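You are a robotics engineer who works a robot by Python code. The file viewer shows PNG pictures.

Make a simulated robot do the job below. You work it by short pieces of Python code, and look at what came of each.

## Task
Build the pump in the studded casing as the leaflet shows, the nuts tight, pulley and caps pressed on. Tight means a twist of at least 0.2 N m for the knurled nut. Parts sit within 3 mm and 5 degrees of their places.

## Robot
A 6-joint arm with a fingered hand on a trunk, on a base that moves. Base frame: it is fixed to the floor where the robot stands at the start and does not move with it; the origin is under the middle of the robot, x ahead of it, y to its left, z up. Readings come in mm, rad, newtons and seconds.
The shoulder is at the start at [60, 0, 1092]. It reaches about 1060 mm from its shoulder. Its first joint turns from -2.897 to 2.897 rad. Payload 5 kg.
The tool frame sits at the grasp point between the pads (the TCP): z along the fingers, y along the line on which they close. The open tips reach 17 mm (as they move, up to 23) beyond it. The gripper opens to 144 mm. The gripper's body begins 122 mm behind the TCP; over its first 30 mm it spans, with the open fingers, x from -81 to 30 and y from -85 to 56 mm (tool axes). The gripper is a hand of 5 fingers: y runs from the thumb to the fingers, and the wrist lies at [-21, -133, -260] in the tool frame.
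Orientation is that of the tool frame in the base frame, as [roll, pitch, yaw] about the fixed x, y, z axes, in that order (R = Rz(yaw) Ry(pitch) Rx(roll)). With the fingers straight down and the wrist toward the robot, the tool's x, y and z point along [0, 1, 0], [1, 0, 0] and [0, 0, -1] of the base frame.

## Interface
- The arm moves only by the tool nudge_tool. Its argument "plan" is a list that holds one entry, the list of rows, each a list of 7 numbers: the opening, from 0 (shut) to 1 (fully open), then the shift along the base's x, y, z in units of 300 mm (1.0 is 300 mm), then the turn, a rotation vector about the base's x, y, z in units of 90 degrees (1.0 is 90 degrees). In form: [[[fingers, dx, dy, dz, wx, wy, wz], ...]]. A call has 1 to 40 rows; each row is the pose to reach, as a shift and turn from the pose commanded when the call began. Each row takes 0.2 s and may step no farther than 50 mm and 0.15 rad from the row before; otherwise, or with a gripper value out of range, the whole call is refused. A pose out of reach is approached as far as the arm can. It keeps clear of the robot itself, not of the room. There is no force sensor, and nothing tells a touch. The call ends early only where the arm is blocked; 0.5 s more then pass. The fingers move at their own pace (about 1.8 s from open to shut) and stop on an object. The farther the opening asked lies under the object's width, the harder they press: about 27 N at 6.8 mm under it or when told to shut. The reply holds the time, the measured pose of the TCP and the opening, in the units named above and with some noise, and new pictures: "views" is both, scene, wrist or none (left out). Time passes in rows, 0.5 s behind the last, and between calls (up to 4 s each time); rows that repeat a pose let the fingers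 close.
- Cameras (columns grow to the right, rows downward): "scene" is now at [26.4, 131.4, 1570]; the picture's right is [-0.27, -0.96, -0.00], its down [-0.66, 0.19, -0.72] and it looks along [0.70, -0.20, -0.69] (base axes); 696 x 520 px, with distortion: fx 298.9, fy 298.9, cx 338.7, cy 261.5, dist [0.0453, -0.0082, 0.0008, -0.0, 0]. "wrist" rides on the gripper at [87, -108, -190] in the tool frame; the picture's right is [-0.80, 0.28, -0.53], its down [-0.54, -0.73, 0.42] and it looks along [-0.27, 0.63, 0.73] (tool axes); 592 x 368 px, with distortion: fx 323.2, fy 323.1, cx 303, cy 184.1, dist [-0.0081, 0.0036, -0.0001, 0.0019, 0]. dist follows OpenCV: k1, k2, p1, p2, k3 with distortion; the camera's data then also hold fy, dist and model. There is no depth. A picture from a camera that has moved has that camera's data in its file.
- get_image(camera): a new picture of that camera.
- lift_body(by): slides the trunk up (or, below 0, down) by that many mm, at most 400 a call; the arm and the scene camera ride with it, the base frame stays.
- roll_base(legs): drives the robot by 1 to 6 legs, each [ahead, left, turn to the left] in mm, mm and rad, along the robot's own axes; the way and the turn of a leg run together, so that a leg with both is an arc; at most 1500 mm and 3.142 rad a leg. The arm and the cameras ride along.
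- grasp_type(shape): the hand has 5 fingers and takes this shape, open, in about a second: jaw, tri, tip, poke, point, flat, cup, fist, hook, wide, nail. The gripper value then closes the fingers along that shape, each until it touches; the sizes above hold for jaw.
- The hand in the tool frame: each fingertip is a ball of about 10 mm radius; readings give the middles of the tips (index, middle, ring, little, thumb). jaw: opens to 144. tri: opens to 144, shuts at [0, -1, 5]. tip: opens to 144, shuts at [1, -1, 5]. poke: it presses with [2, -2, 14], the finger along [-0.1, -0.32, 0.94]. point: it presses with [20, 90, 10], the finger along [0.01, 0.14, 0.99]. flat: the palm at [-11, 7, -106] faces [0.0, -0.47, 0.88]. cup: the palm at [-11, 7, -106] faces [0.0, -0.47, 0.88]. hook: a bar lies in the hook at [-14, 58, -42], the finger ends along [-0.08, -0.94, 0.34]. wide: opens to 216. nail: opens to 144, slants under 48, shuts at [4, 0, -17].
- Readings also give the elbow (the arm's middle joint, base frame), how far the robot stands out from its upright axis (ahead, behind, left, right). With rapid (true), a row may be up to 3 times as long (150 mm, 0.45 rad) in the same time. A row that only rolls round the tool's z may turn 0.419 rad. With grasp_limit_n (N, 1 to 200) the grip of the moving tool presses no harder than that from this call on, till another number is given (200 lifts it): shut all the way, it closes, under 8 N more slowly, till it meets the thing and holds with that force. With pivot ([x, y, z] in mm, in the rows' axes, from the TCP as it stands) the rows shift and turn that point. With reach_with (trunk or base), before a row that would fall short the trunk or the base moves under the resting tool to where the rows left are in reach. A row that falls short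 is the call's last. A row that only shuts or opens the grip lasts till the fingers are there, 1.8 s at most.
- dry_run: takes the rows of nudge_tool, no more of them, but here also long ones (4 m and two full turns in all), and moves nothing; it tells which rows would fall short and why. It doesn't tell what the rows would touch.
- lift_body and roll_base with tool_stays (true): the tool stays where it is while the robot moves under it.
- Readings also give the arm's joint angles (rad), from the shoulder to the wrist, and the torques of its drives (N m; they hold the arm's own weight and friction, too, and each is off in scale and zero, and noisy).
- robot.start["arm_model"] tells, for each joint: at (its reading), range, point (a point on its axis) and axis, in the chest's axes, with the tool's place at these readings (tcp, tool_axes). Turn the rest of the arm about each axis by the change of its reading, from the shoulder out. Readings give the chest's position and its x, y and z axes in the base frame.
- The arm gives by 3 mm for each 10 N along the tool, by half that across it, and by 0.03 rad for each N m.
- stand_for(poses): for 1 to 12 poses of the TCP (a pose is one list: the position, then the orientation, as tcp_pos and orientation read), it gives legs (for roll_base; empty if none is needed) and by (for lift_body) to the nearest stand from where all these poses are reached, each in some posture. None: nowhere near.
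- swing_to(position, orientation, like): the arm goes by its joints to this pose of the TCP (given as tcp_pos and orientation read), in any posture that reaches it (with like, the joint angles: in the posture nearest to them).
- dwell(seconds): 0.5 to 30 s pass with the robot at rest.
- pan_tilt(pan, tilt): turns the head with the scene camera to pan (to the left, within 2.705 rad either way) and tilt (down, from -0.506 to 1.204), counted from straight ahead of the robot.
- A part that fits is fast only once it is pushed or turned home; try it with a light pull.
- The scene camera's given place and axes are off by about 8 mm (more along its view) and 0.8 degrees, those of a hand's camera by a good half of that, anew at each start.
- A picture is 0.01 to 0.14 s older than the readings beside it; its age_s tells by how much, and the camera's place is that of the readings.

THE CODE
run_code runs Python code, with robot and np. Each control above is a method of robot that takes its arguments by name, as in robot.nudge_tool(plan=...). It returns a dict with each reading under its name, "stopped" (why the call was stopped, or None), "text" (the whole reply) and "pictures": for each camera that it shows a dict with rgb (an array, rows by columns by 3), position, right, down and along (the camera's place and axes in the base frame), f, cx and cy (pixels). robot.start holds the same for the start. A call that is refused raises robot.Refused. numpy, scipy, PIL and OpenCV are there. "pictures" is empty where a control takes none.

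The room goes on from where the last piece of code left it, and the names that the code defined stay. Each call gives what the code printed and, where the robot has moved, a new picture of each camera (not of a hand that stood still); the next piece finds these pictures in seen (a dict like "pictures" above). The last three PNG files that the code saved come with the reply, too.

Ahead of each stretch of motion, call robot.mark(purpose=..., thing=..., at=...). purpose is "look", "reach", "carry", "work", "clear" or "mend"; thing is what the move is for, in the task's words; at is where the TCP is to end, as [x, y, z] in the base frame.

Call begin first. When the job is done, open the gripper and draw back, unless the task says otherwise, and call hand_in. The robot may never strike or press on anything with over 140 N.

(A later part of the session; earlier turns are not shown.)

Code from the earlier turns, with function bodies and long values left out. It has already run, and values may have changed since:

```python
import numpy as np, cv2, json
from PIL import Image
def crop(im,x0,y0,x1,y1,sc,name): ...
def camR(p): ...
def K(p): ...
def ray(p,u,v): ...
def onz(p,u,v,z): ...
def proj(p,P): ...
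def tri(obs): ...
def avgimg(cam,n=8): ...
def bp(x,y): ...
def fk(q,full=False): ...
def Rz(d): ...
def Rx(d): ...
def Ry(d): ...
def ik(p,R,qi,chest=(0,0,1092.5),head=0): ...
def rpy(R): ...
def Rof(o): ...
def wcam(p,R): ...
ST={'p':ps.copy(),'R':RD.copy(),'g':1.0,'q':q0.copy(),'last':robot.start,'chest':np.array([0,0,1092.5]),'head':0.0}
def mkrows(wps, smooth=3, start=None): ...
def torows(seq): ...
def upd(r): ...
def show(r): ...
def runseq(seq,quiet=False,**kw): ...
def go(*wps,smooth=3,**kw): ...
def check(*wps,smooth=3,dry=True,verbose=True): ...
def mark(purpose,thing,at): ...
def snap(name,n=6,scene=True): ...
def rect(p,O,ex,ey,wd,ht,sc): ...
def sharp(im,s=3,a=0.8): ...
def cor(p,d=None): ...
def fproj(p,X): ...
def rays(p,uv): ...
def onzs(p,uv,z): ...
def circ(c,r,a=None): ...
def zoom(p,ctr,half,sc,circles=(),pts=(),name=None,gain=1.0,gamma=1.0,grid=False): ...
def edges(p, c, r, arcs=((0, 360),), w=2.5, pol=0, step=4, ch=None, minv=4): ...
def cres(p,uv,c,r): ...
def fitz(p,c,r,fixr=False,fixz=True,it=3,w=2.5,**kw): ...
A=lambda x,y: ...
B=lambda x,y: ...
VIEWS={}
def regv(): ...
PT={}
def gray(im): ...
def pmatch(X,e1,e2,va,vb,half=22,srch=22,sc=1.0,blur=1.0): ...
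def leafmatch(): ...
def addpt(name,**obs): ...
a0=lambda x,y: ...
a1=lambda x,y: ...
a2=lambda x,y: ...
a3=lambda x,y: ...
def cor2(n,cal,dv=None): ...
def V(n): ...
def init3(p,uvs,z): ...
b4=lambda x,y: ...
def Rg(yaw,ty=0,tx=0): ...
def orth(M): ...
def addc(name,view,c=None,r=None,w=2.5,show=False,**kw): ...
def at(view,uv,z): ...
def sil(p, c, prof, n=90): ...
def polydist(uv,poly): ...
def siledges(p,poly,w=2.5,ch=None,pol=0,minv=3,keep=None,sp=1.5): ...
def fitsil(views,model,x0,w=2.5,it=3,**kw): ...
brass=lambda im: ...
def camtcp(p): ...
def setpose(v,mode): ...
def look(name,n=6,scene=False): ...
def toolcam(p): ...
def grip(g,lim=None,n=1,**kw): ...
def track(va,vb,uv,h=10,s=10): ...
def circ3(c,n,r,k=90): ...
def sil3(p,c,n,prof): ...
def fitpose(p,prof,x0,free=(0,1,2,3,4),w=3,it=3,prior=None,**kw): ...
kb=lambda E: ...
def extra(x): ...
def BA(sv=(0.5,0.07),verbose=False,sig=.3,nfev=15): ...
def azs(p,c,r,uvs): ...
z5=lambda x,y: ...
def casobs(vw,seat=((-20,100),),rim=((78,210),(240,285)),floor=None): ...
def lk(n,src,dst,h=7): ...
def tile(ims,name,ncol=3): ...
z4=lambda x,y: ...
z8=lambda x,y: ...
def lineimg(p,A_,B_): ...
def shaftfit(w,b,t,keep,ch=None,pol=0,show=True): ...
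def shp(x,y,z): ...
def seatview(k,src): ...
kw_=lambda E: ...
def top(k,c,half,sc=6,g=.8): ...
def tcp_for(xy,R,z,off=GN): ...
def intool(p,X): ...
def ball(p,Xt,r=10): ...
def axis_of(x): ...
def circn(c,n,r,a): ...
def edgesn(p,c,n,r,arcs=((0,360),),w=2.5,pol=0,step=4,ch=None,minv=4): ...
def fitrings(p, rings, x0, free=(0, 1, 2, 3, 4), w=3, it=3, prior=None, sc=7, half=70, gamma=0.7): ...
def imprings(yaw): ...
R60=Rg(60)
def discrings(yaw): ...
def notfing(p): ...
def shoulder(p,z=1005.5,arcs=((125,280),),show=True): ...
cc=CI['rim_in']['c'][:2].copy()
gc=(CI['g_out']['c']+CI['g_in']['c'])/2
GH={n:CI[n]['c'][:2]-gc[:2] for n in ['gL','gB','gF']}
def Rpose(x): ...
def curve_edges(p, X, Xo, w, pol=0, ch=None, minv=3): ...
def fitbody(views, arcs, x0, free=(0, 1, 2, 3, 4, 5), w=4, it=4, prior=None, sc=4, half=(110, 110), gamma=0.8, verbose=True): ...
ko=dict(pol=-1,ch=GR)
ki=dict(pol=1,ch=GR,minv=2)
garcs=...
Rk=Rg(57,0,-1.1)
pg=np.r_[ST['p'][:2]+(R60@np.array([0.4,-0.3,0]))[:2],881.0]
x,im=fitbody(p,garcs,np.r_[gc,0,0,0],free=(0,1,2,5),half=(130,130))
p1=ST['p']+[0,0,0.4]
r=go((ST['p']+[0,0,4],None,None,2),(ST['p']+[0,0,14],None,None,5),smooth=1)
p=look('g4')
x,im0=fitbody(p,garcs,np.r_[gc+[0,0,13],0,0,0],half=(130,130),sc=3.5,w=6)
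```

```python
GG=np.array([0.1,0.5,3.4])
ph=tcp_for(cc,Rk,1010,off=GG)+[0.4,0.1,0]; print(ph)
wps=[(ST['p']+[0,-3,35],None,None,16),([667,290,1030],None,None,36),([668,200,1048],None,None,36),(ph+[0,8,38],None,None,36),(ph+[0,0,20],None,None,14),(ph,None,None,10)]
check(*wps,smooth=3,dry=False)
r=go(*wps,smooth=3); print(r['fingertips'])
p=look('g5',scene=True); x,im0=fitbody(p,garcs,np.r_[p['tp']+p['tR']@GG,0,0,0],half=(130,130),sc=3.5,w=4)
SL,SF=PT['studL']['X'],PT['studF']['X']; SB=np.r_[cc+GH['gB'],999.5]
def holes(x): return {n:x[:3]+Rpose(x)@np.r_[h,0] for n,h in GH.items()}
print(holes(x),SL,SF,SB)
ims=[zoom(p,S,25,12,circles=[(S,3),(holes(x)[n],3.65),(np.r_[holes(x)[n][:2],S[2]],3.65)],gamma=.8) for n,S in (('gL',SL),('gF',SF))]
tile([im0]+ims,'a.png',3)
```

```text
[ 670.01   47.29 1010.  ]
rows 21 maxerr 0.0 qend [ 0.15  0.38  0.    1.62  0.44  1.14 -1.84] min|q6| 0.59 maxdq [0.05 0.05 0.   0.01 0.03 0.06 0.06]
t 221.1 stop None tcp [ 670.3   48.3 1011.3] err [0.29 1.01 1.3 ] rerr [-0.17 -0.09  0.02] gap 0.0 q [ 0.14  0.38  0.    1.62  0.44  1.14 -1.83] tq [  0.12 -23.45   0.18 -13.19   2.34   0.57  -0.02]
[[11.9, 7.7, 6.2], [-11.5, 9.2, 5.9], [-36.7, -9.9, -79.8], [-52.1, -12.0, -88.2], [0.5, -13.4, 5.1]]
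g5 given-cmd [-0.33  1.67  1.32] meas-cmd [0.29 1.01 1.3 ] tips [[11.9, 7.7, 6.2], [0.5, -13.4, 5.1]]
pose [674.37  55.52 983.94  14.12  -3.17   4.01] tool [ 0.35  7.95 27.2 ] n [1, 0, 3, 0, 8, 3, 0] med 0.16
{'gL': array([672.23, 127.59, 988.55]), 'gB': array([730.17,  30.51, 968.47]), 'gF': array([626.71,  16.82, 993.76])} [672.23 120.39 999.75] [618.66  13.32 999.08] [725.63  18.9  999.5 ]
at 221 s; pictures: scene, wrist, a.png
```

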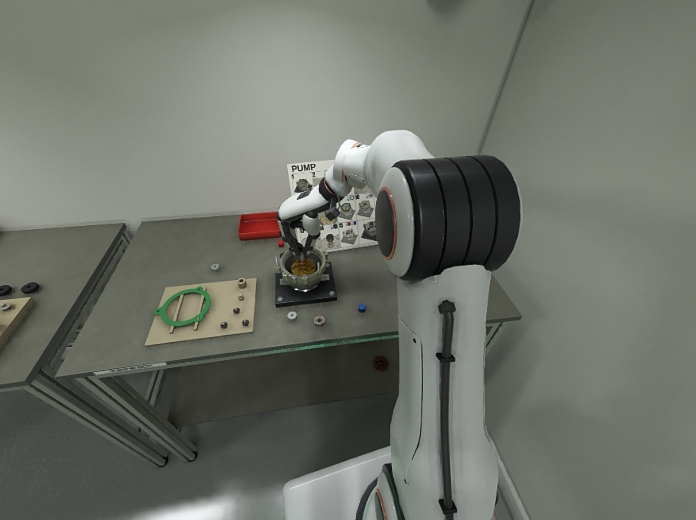

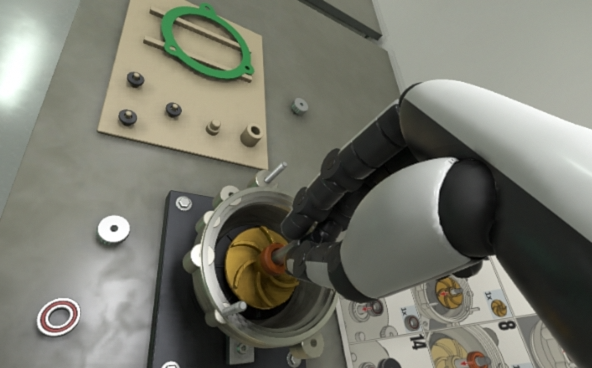

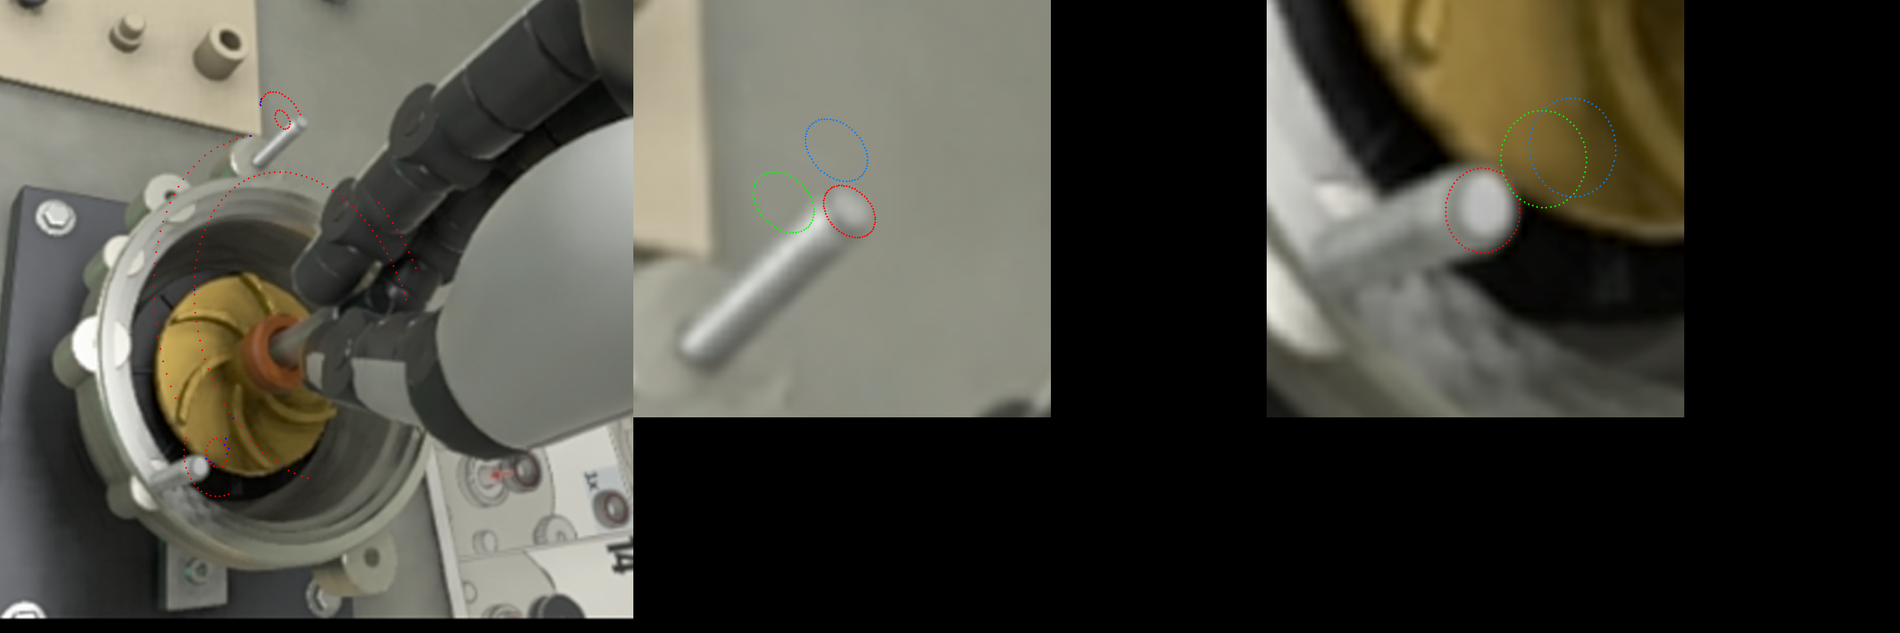

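```python
p=V('w:g5')
Image.fromarray(top('w:g5',[670,385,877.8],110,4)).save('b.png')
def toolplane(k,x=4,y0=-110,y1=120,z0=-140,z1=30,sc=4):
    p=V(k);R=p['tR'];im=rect(p,p['tp']+R@np.array([x,y0,z0]),R[:,1],R[:,2],y1-y0,z1-z0,sc);im=np.ascontiguousarray((255*(im/255.)**.6).astype(np.uint8))
    for y in range(y0,y1,10):
        cv2.line(im,((y-y0)*sc,0),((y-y0)*sc,im.shape[0] if y%50==0 else 8),(255,255,0),1)
        if y%50==0: cv2.putText(im,str(y),((y-y0)*sc+2,20),0,.5,(255,0,0))
    for z in range(z0,z1,10):
        cv2.line(im,(0,(z-z0)*sc),(im.shape[1] if z%20==0 else 8,(z-z0)*sc),(255,255,0),1)
        if z%20==0: cv2.putText(im,str(z),(10,(z-z0)*sc-2),0,.5,(255,0,0))
    return im
tile([toolplane('w:o2'),toolplane('w:i4')],'a.png',2)
```

```text
at 221 s; pictures: b.png, a.png
```

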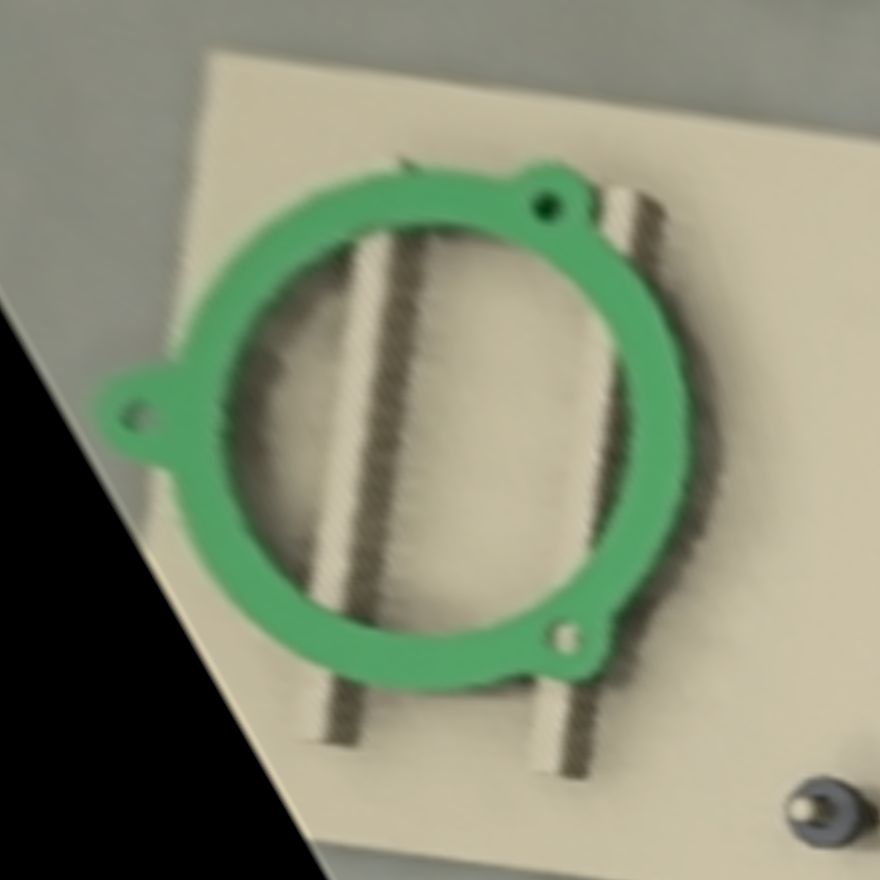

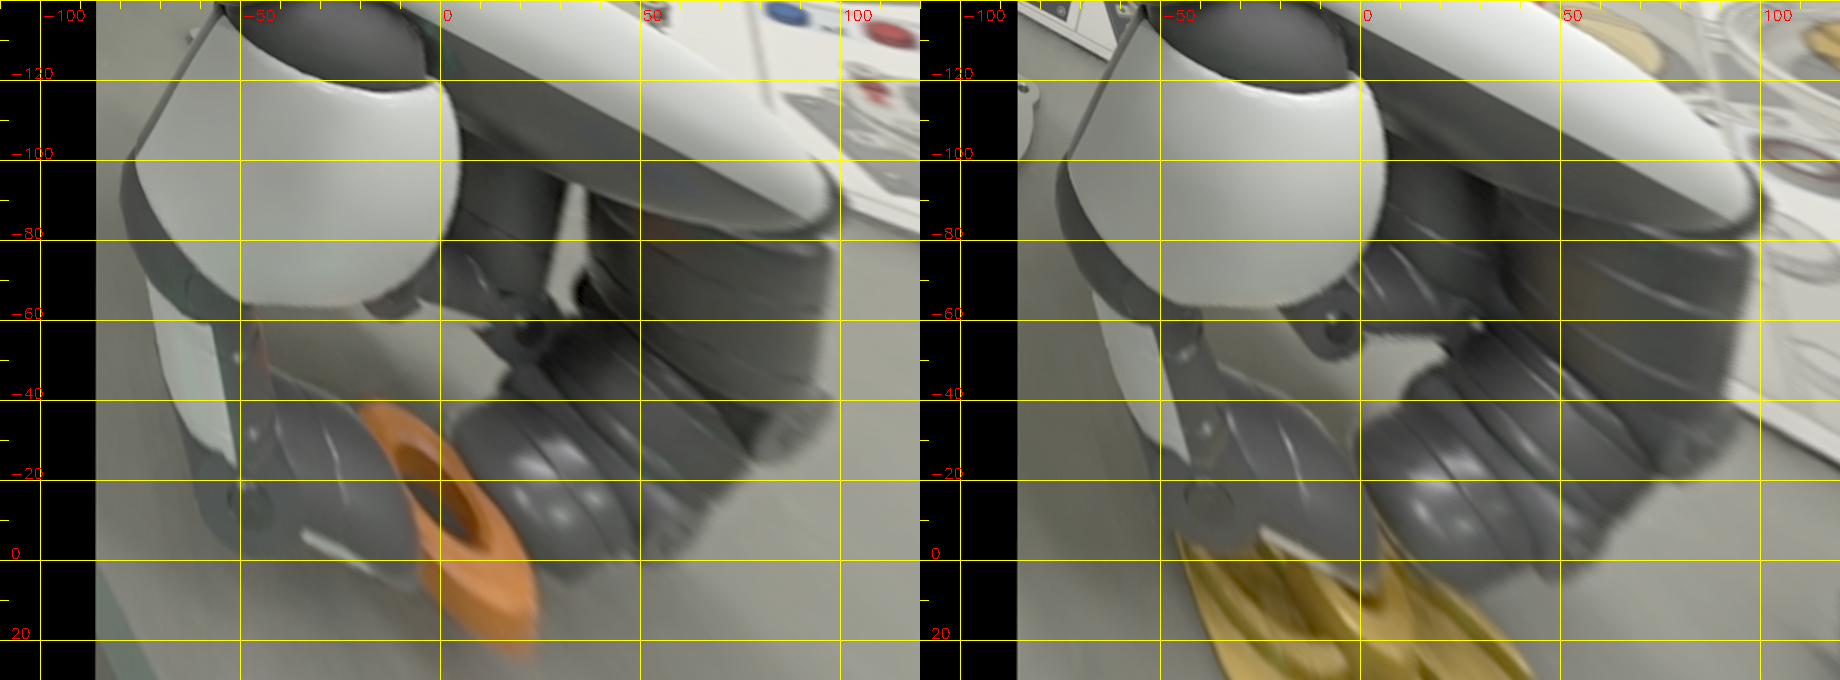

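```python
def toolplane2(ks,kw,x=5,y0=-90,y1=100,z0=-130,z1=30,sc=5):
    s=V(ks);w=V(kw);R=w['tR'];im=rect(s,w['tp']+R@np.array([x,y0,z0]),R[:,1],R[:,2],y1-y0,z1-z0,sc);im=np.ascontiguousarray((255*(im/255.)**.55).astype(np.uint8))
    for y in range(y0,y1,10):
        cv2.line(im,((y-y0)*sc,0),((y-y0)*sc,im.shape[0] if y%50==0 else 8),(255,255,0),1)
        if y%50==0: cv2.putText(im,str(y),((y-y0)*sc+2,20),0,.5,(255,0,0))
    for z in range(z0,z1,10):
        cv2.line(im,(0,(z-z0)*sc),(im.shape[1] if z%20==0 else 8,(z-z0)*sc),(255,255,0),1)
        if z%20==0: cv2.putText(im,str(z),(10,(z-z0)*sc-2),0,.5,(255,0,0))
    for t in w['tips'][[0,4]]: cv2.circle(im,(int((t[1]-y0)*sc),int((t[2]-z0)*sc)),10*sc,(0,255,0),1)
    return im
tile([toolplane2('s:i8','w:i8') if 's:i8' in VIEWS else toolplane2('s:i10','w:i10'),toolplane2('s:o5','w:o5')],'a.png',2)
xg,im=fitbody(p,[((0,0,0),65.25,104,200,3,ko),((0,0,0),65.25,-12,72,3,ko),((0,0,0),65.25,230,316,3,ko),((0,0,0),51.4,0,360,4,ki)]+[(np.r_[GH[n],0],11,a-60,a+60,8,ko) for n,a in (('gL',88),('gF',214),('gB',-28))],np.r_[672.5,387.5,877.8,0,0,0],free=(0,1,5),half=(70,60),sc=6)
for yaw in (0,8,15):
    for c,z in ((xg[:2],905),(xg[:2],868),(cc,1040),(cc,990)):
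        a=np.radians(yaw+180);P=tcp_for(c+58.3*np.array([np.cos(a),np.sin(a)]),Rg(yaw),z)
        q,e=ik(P,Rg(yaw),np.array([-.4,.5,0,1.7,.5,.5,-.5]),ST['chest']);print(yaw,P,round(e,1),q)
```

```text
pose [672.58 387.79 877.8    0.     0.    -0.64] tool [182.84 283.73 138.2 ] n [32, 28, 29, 90, 8, 15, 15] med 0.12
0 [614.88 384.19 905.  ] 0.0 [-0.71  0.51  0.    1.72 -1.    0.65  1.19]
0 [614.88 384.19 868.  ] 0.0 [-0.71  0.56  0.    1.73 -1.08  0.6   1.31]
0 [ 612.13   44.72 1040.  ] 0.0 [-0.06 -0.02  0.    2.05 -0.21  0.54 -0.03]
0 [612.13  44.72 990.  ] 0.0 [-0.06  0.04  0.    2.11 -0.2   0.4   0.04]
8 [615.86 376.19 905.  ] 0.0 [-0.67  0.47  0.    1.77 -0.92  0.51  1.04]
8 [615.86 376.19 868.  ] 0.0 [-0.67  0.53  0.    1.78 -1.03  0.46  1.19]
8 [ 613.11   36.72 1040.  ] 0.0 [ 0.01 -0.    0.    2.03  0.05  0.56 -0.43]
8 [613.11  36.72 990.  ] 0.0 [ 0.01  0.06  0.    2.1   0.15  0.41 -0.46]
15 [617.62 369.36 905.  ] 0.0 [-0.63  0.46  0.    1.79 -0.78  0.41  0.84]
15 [617.62 369.36 868.  ] 0.0 [-0.63  0.52  0.    1.81 -0.91  0.34  1.02]
15 [ 614.87   29.89 1040.  ] 0.0 [ 0.06  0.02  0.    2.01  0.23  0.61 -0.75]
15 [614.87  29.89 990.  ] 0.0 [ 0.06  0.08  0.    2.07  0.37  0.48 -0.84]
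at 221 s; pictures: a.png
```

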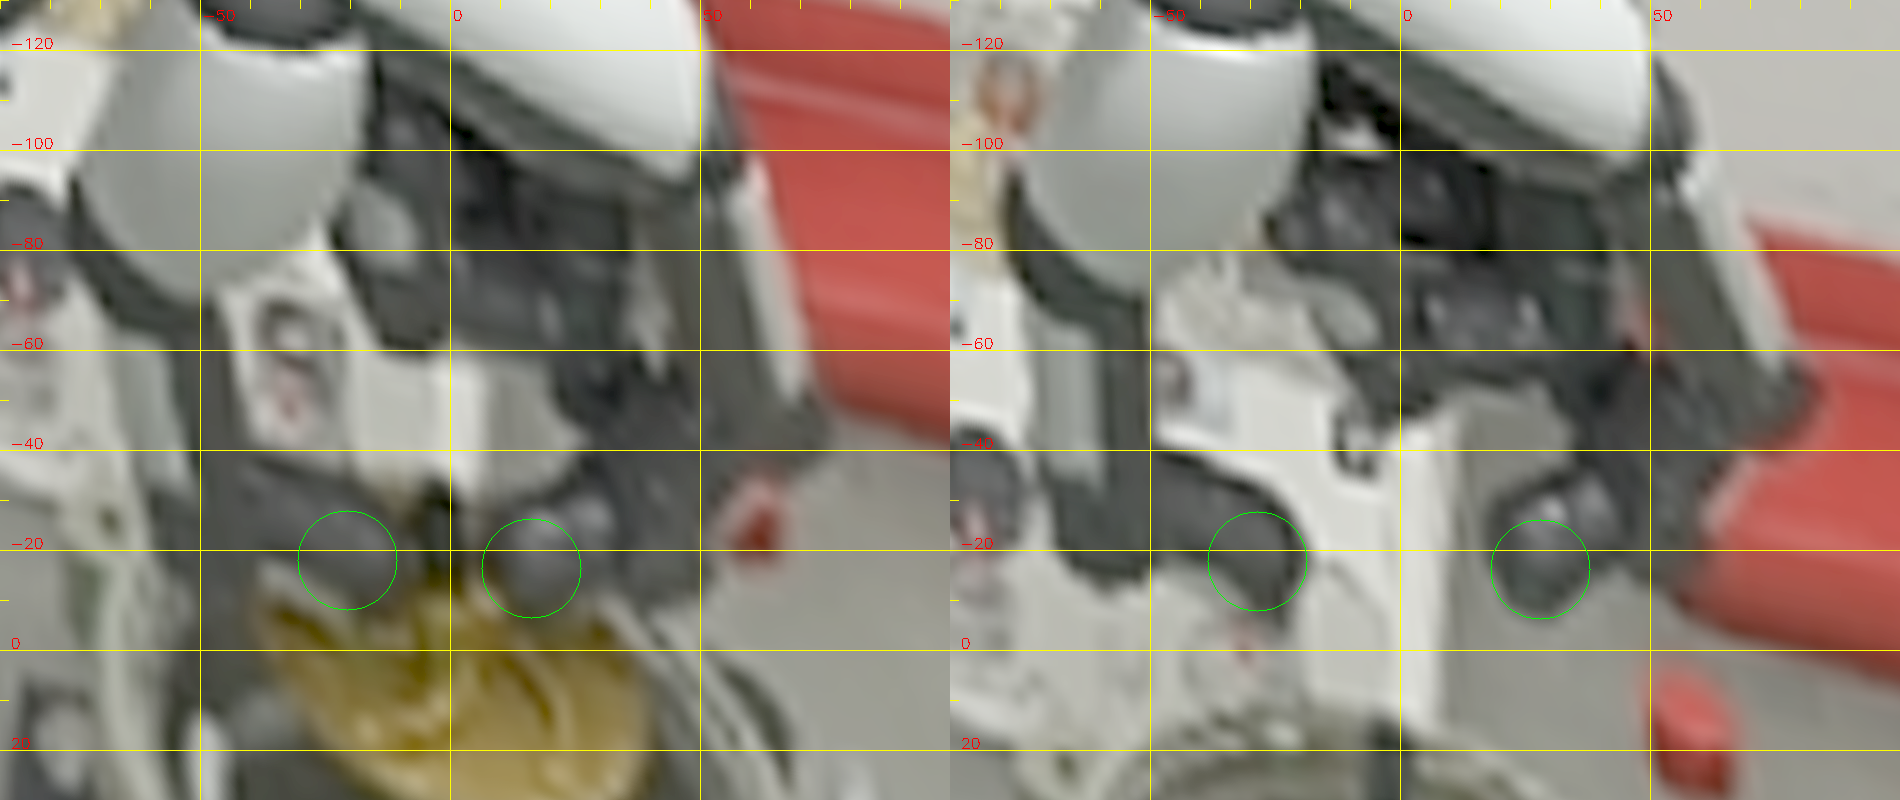

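```python
gc=xg[:3].copy(); Rk=Rg(56.5,0,-0.8)
pg=tcp_for(gc[:2],Rk,880.0,off=(0,0.3,0))+[0.3,0.3,0]; print(pg)
mark('mend','gasket',pg)
r=grip(0.16,lim=200,n=1)
wps=[(ST['p']+[0,0,36],None,0.3,20),([672,170,1040],Rk,0.75,48),(pg+[0,-20,70],None,1.0,48),(pg+[0,0,22],None,1.0,28)]
r=go(*wps,smooth=3); print(r['fingertips'])
p=look('g6',scene=True); x,im0=fitbody(p,garcs,xg,free=(0,1,5),half=(130,130),sc=3.5,w=5)
tile([im0,zoom(V('s:g6'),np.r_[cc,965],35,13,gamma=.7)],'a.png',2)
```

```text
[672.72 387.24 880.  ]
t 222.5 stop None tcp [ 670.3   48.6 1010.8] err [0.29 1.31 0.8 ] rerr [-0.09 -0.08  0.08] gap 21.3 q [ 0.14  0.38  0.    1.62  0.44  1.13 -1.83] tq [  0.28 -24.36   0.23 -13.43   2.28   0.8    0.03]
t 225.8 stop None tcp [672.2 390.1 901.9] err [-0.52  2.86 -0.1 ] rerr [-0.03 -0.12  0.01] gap 143.2 q [-0.44  0.65  0.    1.49  0.55  0.6  -1.23] tq [  0.65 -29.55   0.13 -13.26   1.27  -1.12  -0.01]
[[13.2, 80.2, 4.4], [-11.6, 82.1, 5.3], [-36.7, -9.9, -79.8], [-50.8, -12.3, -87.8], [0.1, -83.1, 3.0]]
g6 given-cmd [-0.63  1.51 -1.31] meas-cmd [-0.52  2.86 -0.1 ] tips [[13.2, 80.2, 4.4], [0.1, -83.1, 3.0]]
pose [672.3  389.12 877.8    0.     0.    -1.05] tool [ 0.07 -0.25 23.76] n [32, 10, 80, 18, 18, 18, 17] med 0.13
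at 226 s; pictures: scene, wrist, a.png
```

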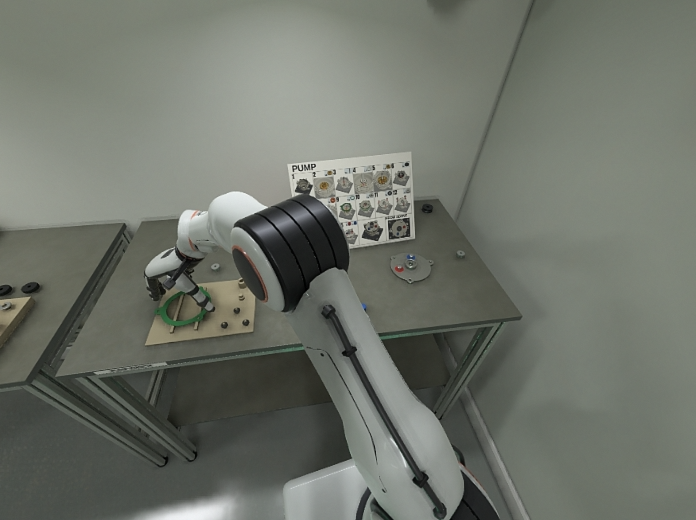

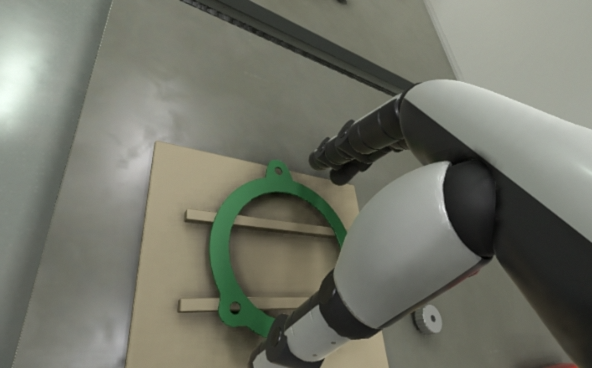

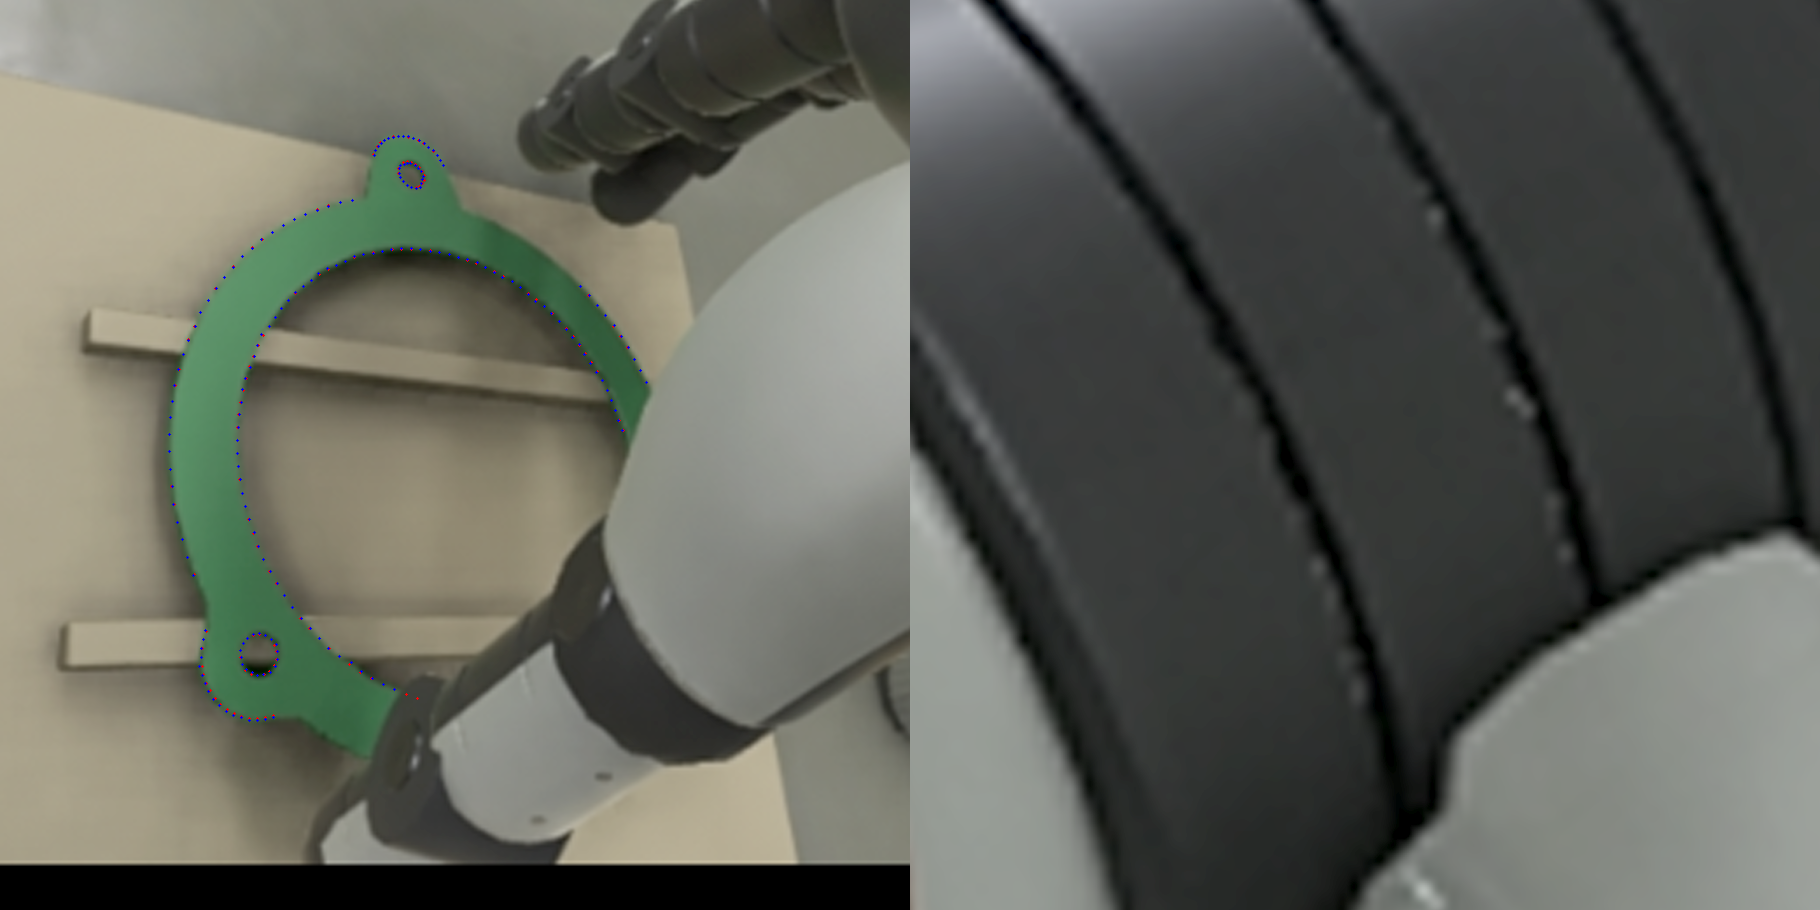

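```python
xg=x.copy(); pg=np.r_[ST['p'][:2]+[0,0.3],879.8]
r=go((pg+[0,0,5],None,0.97,9),(pg,None,0.96,3),smooth=1); print(r['fingertips'])
r=runseq([(pg,Rk,0.0)]*4,grasp_limit_n=2); print(r['fingertips'])
p=look('g7'); x,im0=fitbody(p,garcs,xg,half=(130,130),sc=3.5)
def gtool(p,x):
    R=Rpose(x);out=[]
    for a in (56.5+9.5,56.5-9.5,236.5):
        out.append(round(float(intool(p,x[:3]+R@(65.2*np.array([np.cos(np.radians(a)),np.sin(np.radians(a)),0])))[2]),2))
    return out
print('edge z at I,M,T',gtool(p,x)); tile([im0],'a.png',1)
```

```text
t 227.1 stop None tcp [671.8 389.4 881.3] err [-0.92  1.86  1.5 ] rerr [ 0.17 -0.11 -0.05] gap 134.8 q [-0.44  0.68  0.    1.5   0.61  0.56 -1.28] tq [  0.43 -27.04   0.45 -11.85   0.94  -1.28  -0.04]
[[12.5, 79.1, 5.3], [-12.4, 79.1, 5.2], [-36.7, -9.9, -79.8], [-50.8, -12.3, -87.8], [-0.4, -80.3, 3.2]]
t 228.3 stop None tcp [673.  389.7 881.7] err [0.28 2.16 1.9 ] rerr [ 0.22 -0.35  0.01] gap 125.2 q [-0.44  0.68  0.    1.5   0.61  0.56 -1.28] tq [  0.05 -26.58   0.34 -12.     0.77  -0.72   0.02]
[[12.6, 73.1, 5.8], [-12.8, 72.6, 5.5], [-34.9, -9.4, -82.1], [-51.8, -11.3, -91.3], [-0.2, -76.6, 3.7]]
g7 given-cmd [0.09 1.2  3.08] meas-cmd [0.28 2.16 1.9 ] tips [[12.6, 73.1, 5.8], [-0.2, -76.6, 3.7]]
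pose [671.59 388.58 878.9   -0.08   1.05  -0.93] tool [ 0.9  -1.02  2.68] n [32, 9, 78, 18, 18, 18, 17] med 0.14
edge z at I,M,T [4.98, 4.76, 0.46]
at 228 s; pictures: scene, wrist, a.png
```

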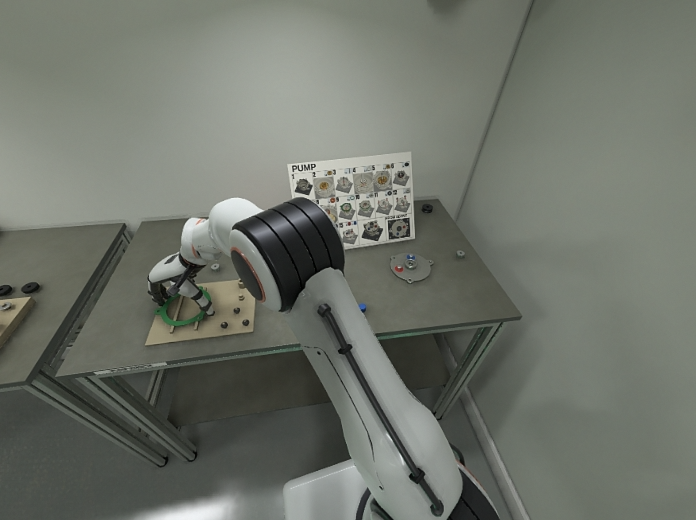

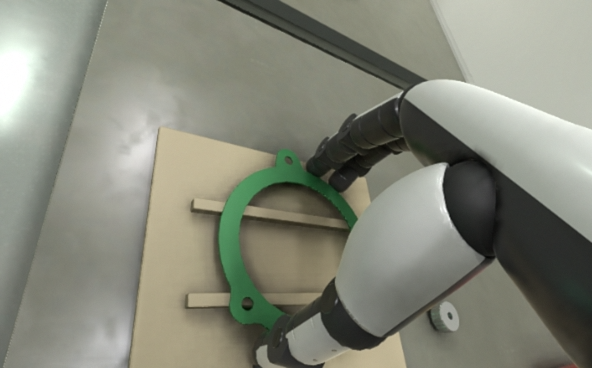

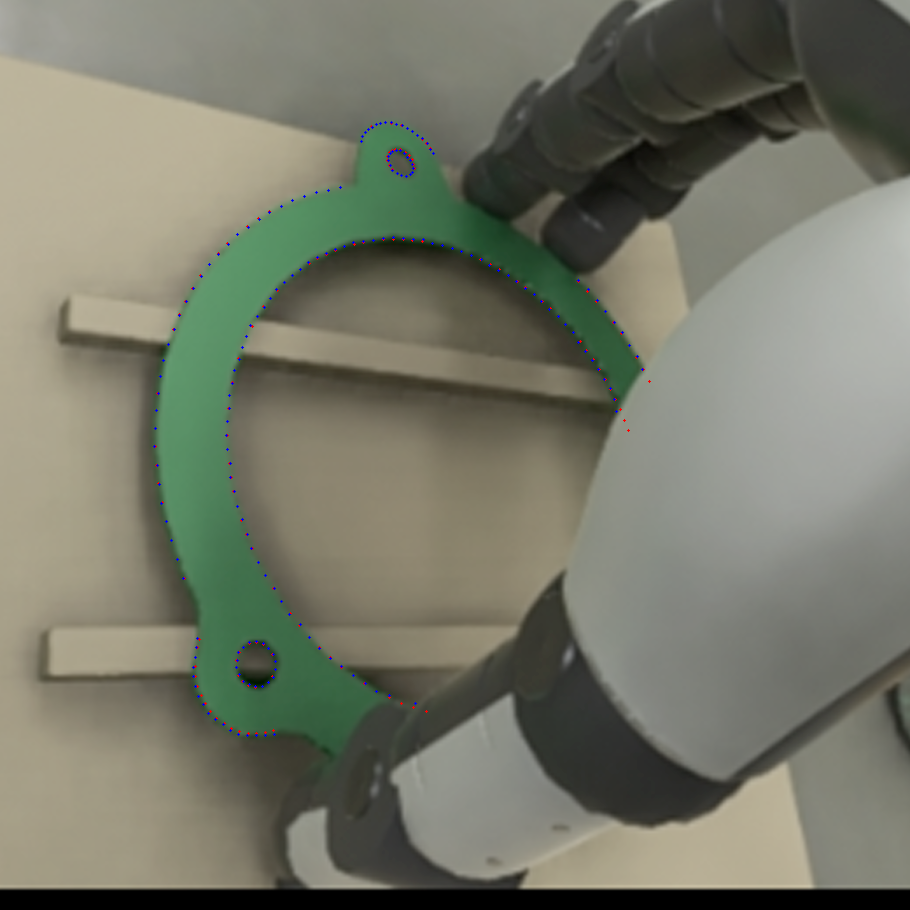

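```python
mark('carry','gasket',[cc[0],cc[1],985])
r=go((ST['p']+[0,0,9],None,None,3),smooth=1); print(r['fingertips'])
p=look('g8'); x,im0=fitbody(p,garcs,x+[0,0,7,0,0,0],half=(130,130),sc=3.5,w=6); print('edge z at I,M,T',gtool(p,x))
for k in ['w:g3','w:g4']:
    w=V(k);xx,_=fitbody(w,garcs,np.r_[w['tp']+w['tR']@GG,0,0,0],verbose=False);print(k,gtool(w,xx))
tile([im0],'a.png',1)
```

```text
t 229.3 stop None tcp [672.5 388.4 888.9] err [-0.22  0.86  0.1 ] rerr [ 0.16 -0.04  0.01] gap 125.2 q [-0.44  0.67  0.    1.5   0.58  0.58 -1.26] tq [  0.26 -28.71   0.31 -13.51   1.12  -0.81   0.07]
[[12.6, 73.1, 5.8], [-12.8, 72.6, 5.5], [-35.0, -9.0, -83.1], [-52.2, -11.1, -91.8], [0.1, -76.1, 3.9]]
g8 given-cmd [0.28 1.2  0.04] meas-cmd [-0.22  0.86  0.1 ] tips [[12.6, 73.1, 5.8], [0.1, -76.1, 3.9]]
pose [671.45 388.1  886.3    0.93   0.8   -0.89] tool [ 0.94 -0.9   2.54] n [32, 9, 78, 18, 18, 18, 17] med 0.24
edge z at I,M,T [4.86, 4.95, 0.15]
w:g3 [5.22, 5.17, 0.28]
w:g4 [5.74, 5.75, 1.17]
at 229 s; pictures: scene, wrist, a.png
```

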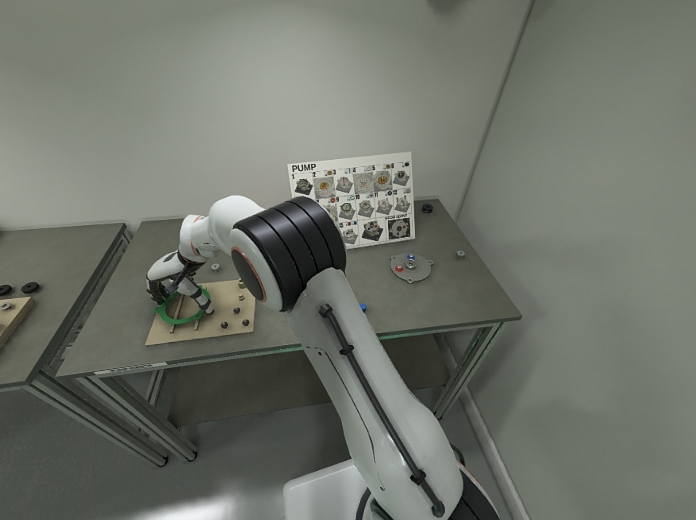

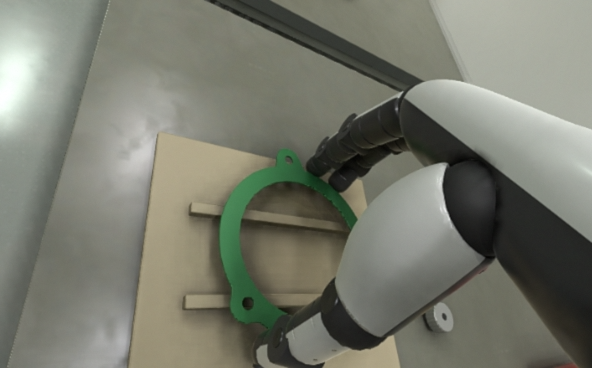

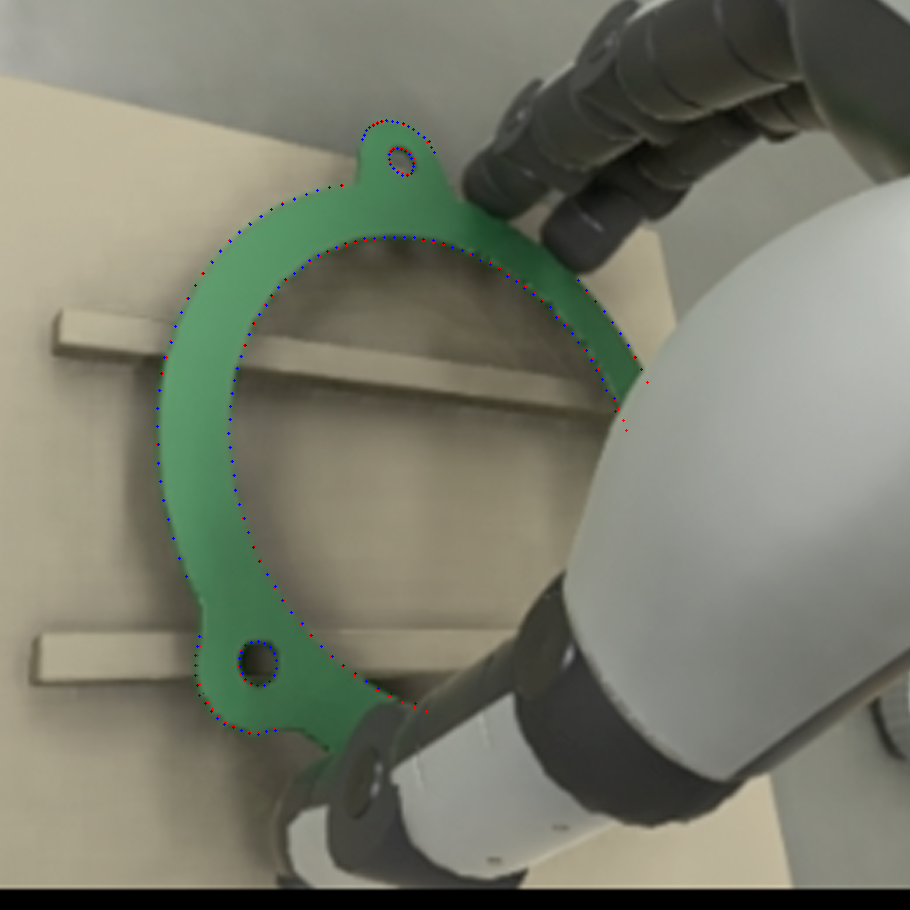

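```python
r=go((ST['p']+[0,0,24],None,None,6),smooth=1); print(r['fingertips'])
p=look('g9'); x,im0=fitbody(p,garcs,x+[0,0,24,0,0,0],half=(130,130),sc=3.5,w=6); print('edge z at I,M,T',gtool(p,x))
tile([im0],'a.png',1)
```

```text
t 230.6 stop None tcp [672.1 389.1 911.6] err [-0.62  1.56 -1.2 ] rerr [ 0.16 -0.04  0.01] gap 125.2 q [-0.44  0.64  0.    1.49  0.52  0.62 -1.21] tq [ -0.26 -29.29   0.28 -13.84   1.14  -0.92   0.07]
[[12.6, 73.1, 5.8], [-12.8, 72.6, 5.5], [-35.0, -9.0, -83.1], [-52.2, -11.1, -91.8], [0.1, -76.1, 3.9]]
g9 given-cmd [ 0.32  0.59 -0.53] meas-cmd [-0.62  1.56 -1.2 ] tips [[12.6, 73.1, 5.8], [0.1, -76.1, 3.9]]
pose [671.3  388.3  909.32   0.99   0.71  -0.85] tool [ 0.95 -0.83  2.76] n [32, 9, 79, 18, 18, 18, 17] med 0.22
edge z at I,M,T [5.02, 5.14, 0.41]
at 231 s; pictures: scene, wrist, a.png
```

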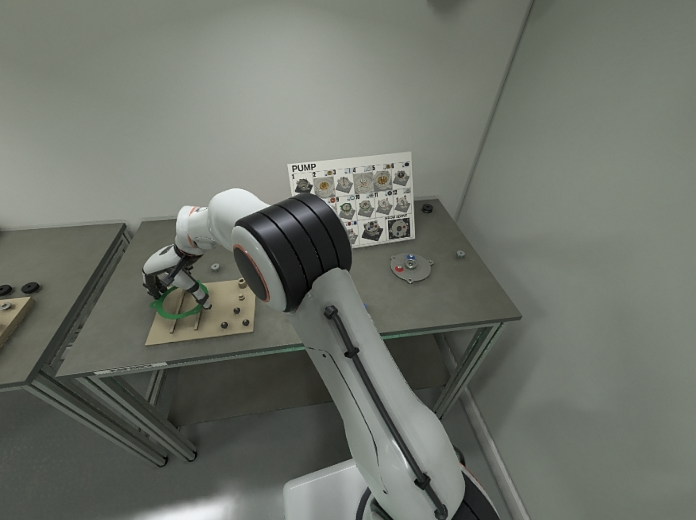

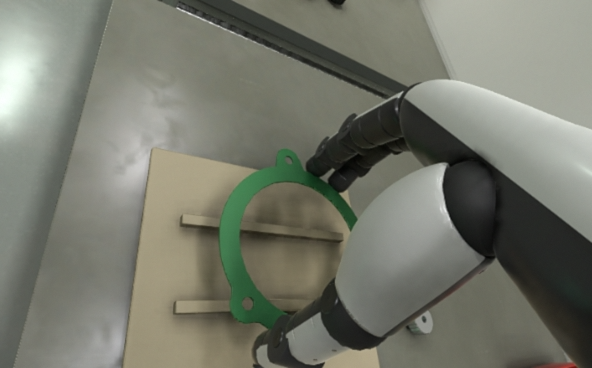

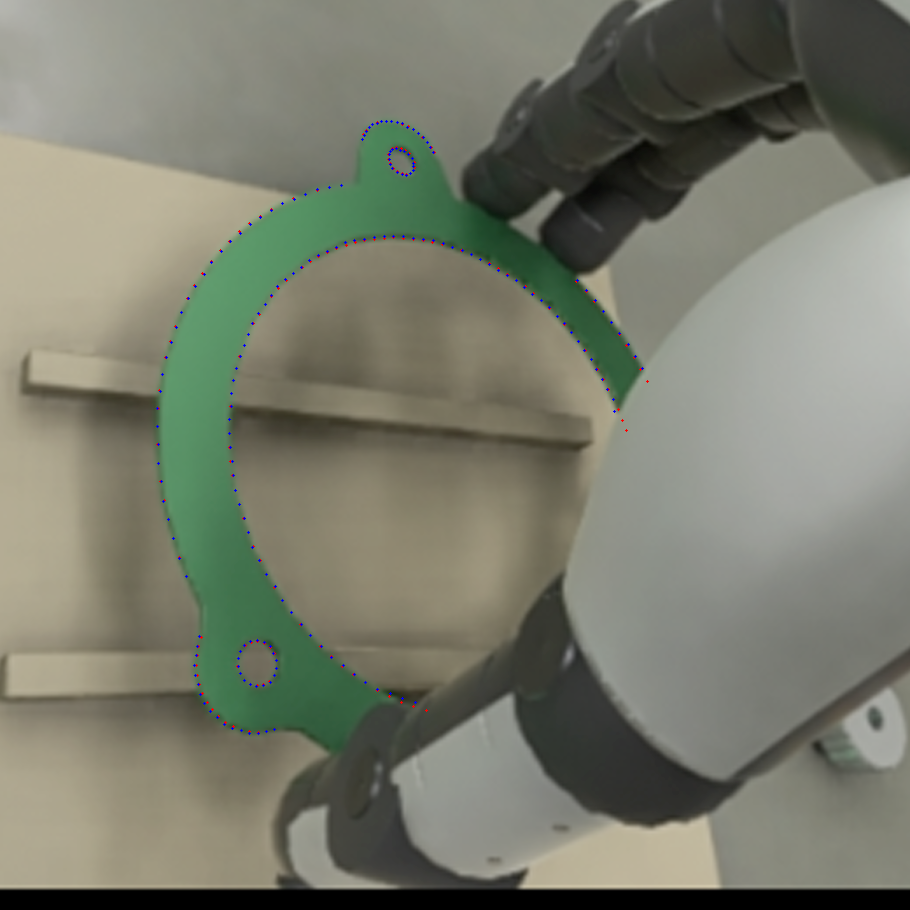

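```python
GG=np.array([0.8,-0.6,3.0]); Rk=Rg(57.35,0,-0.8)
ph=tcp_for(cc,Rk,1009,off=GG)+[0.3,-0.1,0]; print(ph)
wps=[(ST['p']+[0,-8,40],None,None,22),([671,295,1030],None,None,38),([671,200,1047],Rk,None,40),(ph+[0,10,38],None,None,38),(ph+[0,0,20],None,None,18),(ph,None,None,10)]
r=go(*wps,smooth=3); print(r['fingertips'])
p=look('g10',scene=True); x,im0=fitbody(p,garcs,np.r_[p['tp']+p['tR']@GG,0,0,0],half=(130,130),sc=3.5,w=4); print(gtool(p,x))
print(holes(x),SL,SF,SB)
ims=[zoom(p,S,25,14,circles=[(S,3),(holes(x)[n],3.65),(np.r_[holes(x)[n][:2],S[2]],3.65)],gamma=.8) for n,S in (('gL',SL),('gF',SF))]
tile([im0],'a.png',1);tile(ims,'b.png',2)
```

```text
[ 671.11   47.66 1009.  ]
t 234.9 stop None tcp [ 670.4   48.  1009.3] err [-0.71  0.34  0.3 ] rerr [-0.22  0.01  0.07] gap 125.2 q [ 0.14  0.39  0.    1.61  0.43  1.14 -1.83] tq [  0.57 -24.41   0.33 -13.48   2.41   0.65  -0.01]
[[12.6, 73.1, 5.8], [-12.8, 72.6, 5.5], [-35.0, -9.0, -83.1], [-52.2, -11.1, -91.8], [0.1, -76.1, 3.9]]
g10 given-cmd [-0.27  0.72  0.75] meas-cmd [-0.71  0.34  0.3 ] tips [[12.6, 73.1, 5.8], [0.1, -76.1, 3.9]]
pose [ 669.78   48.01 1006.33    1.03    1.18    0.06] tool [ 0.76 -0.55  3.03] n [32, 9, 77, 18, 18, 18, 17] med 0.15
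[5.46, 5.55, 0.53]
{'gL': array([ 672.04,  120.2 , 1004.8 ]), 'gB': array([ 725.61,   18.64, 1005.92]), 'gF': array([ 618.39,   13.06, 1007.97])} [672.23 120.39 999.75] [618.66  13.32 999.08] [725.63  18.9  999.5 ]
at 235 s; pictures: scene, wrist, a.png, b.png
```

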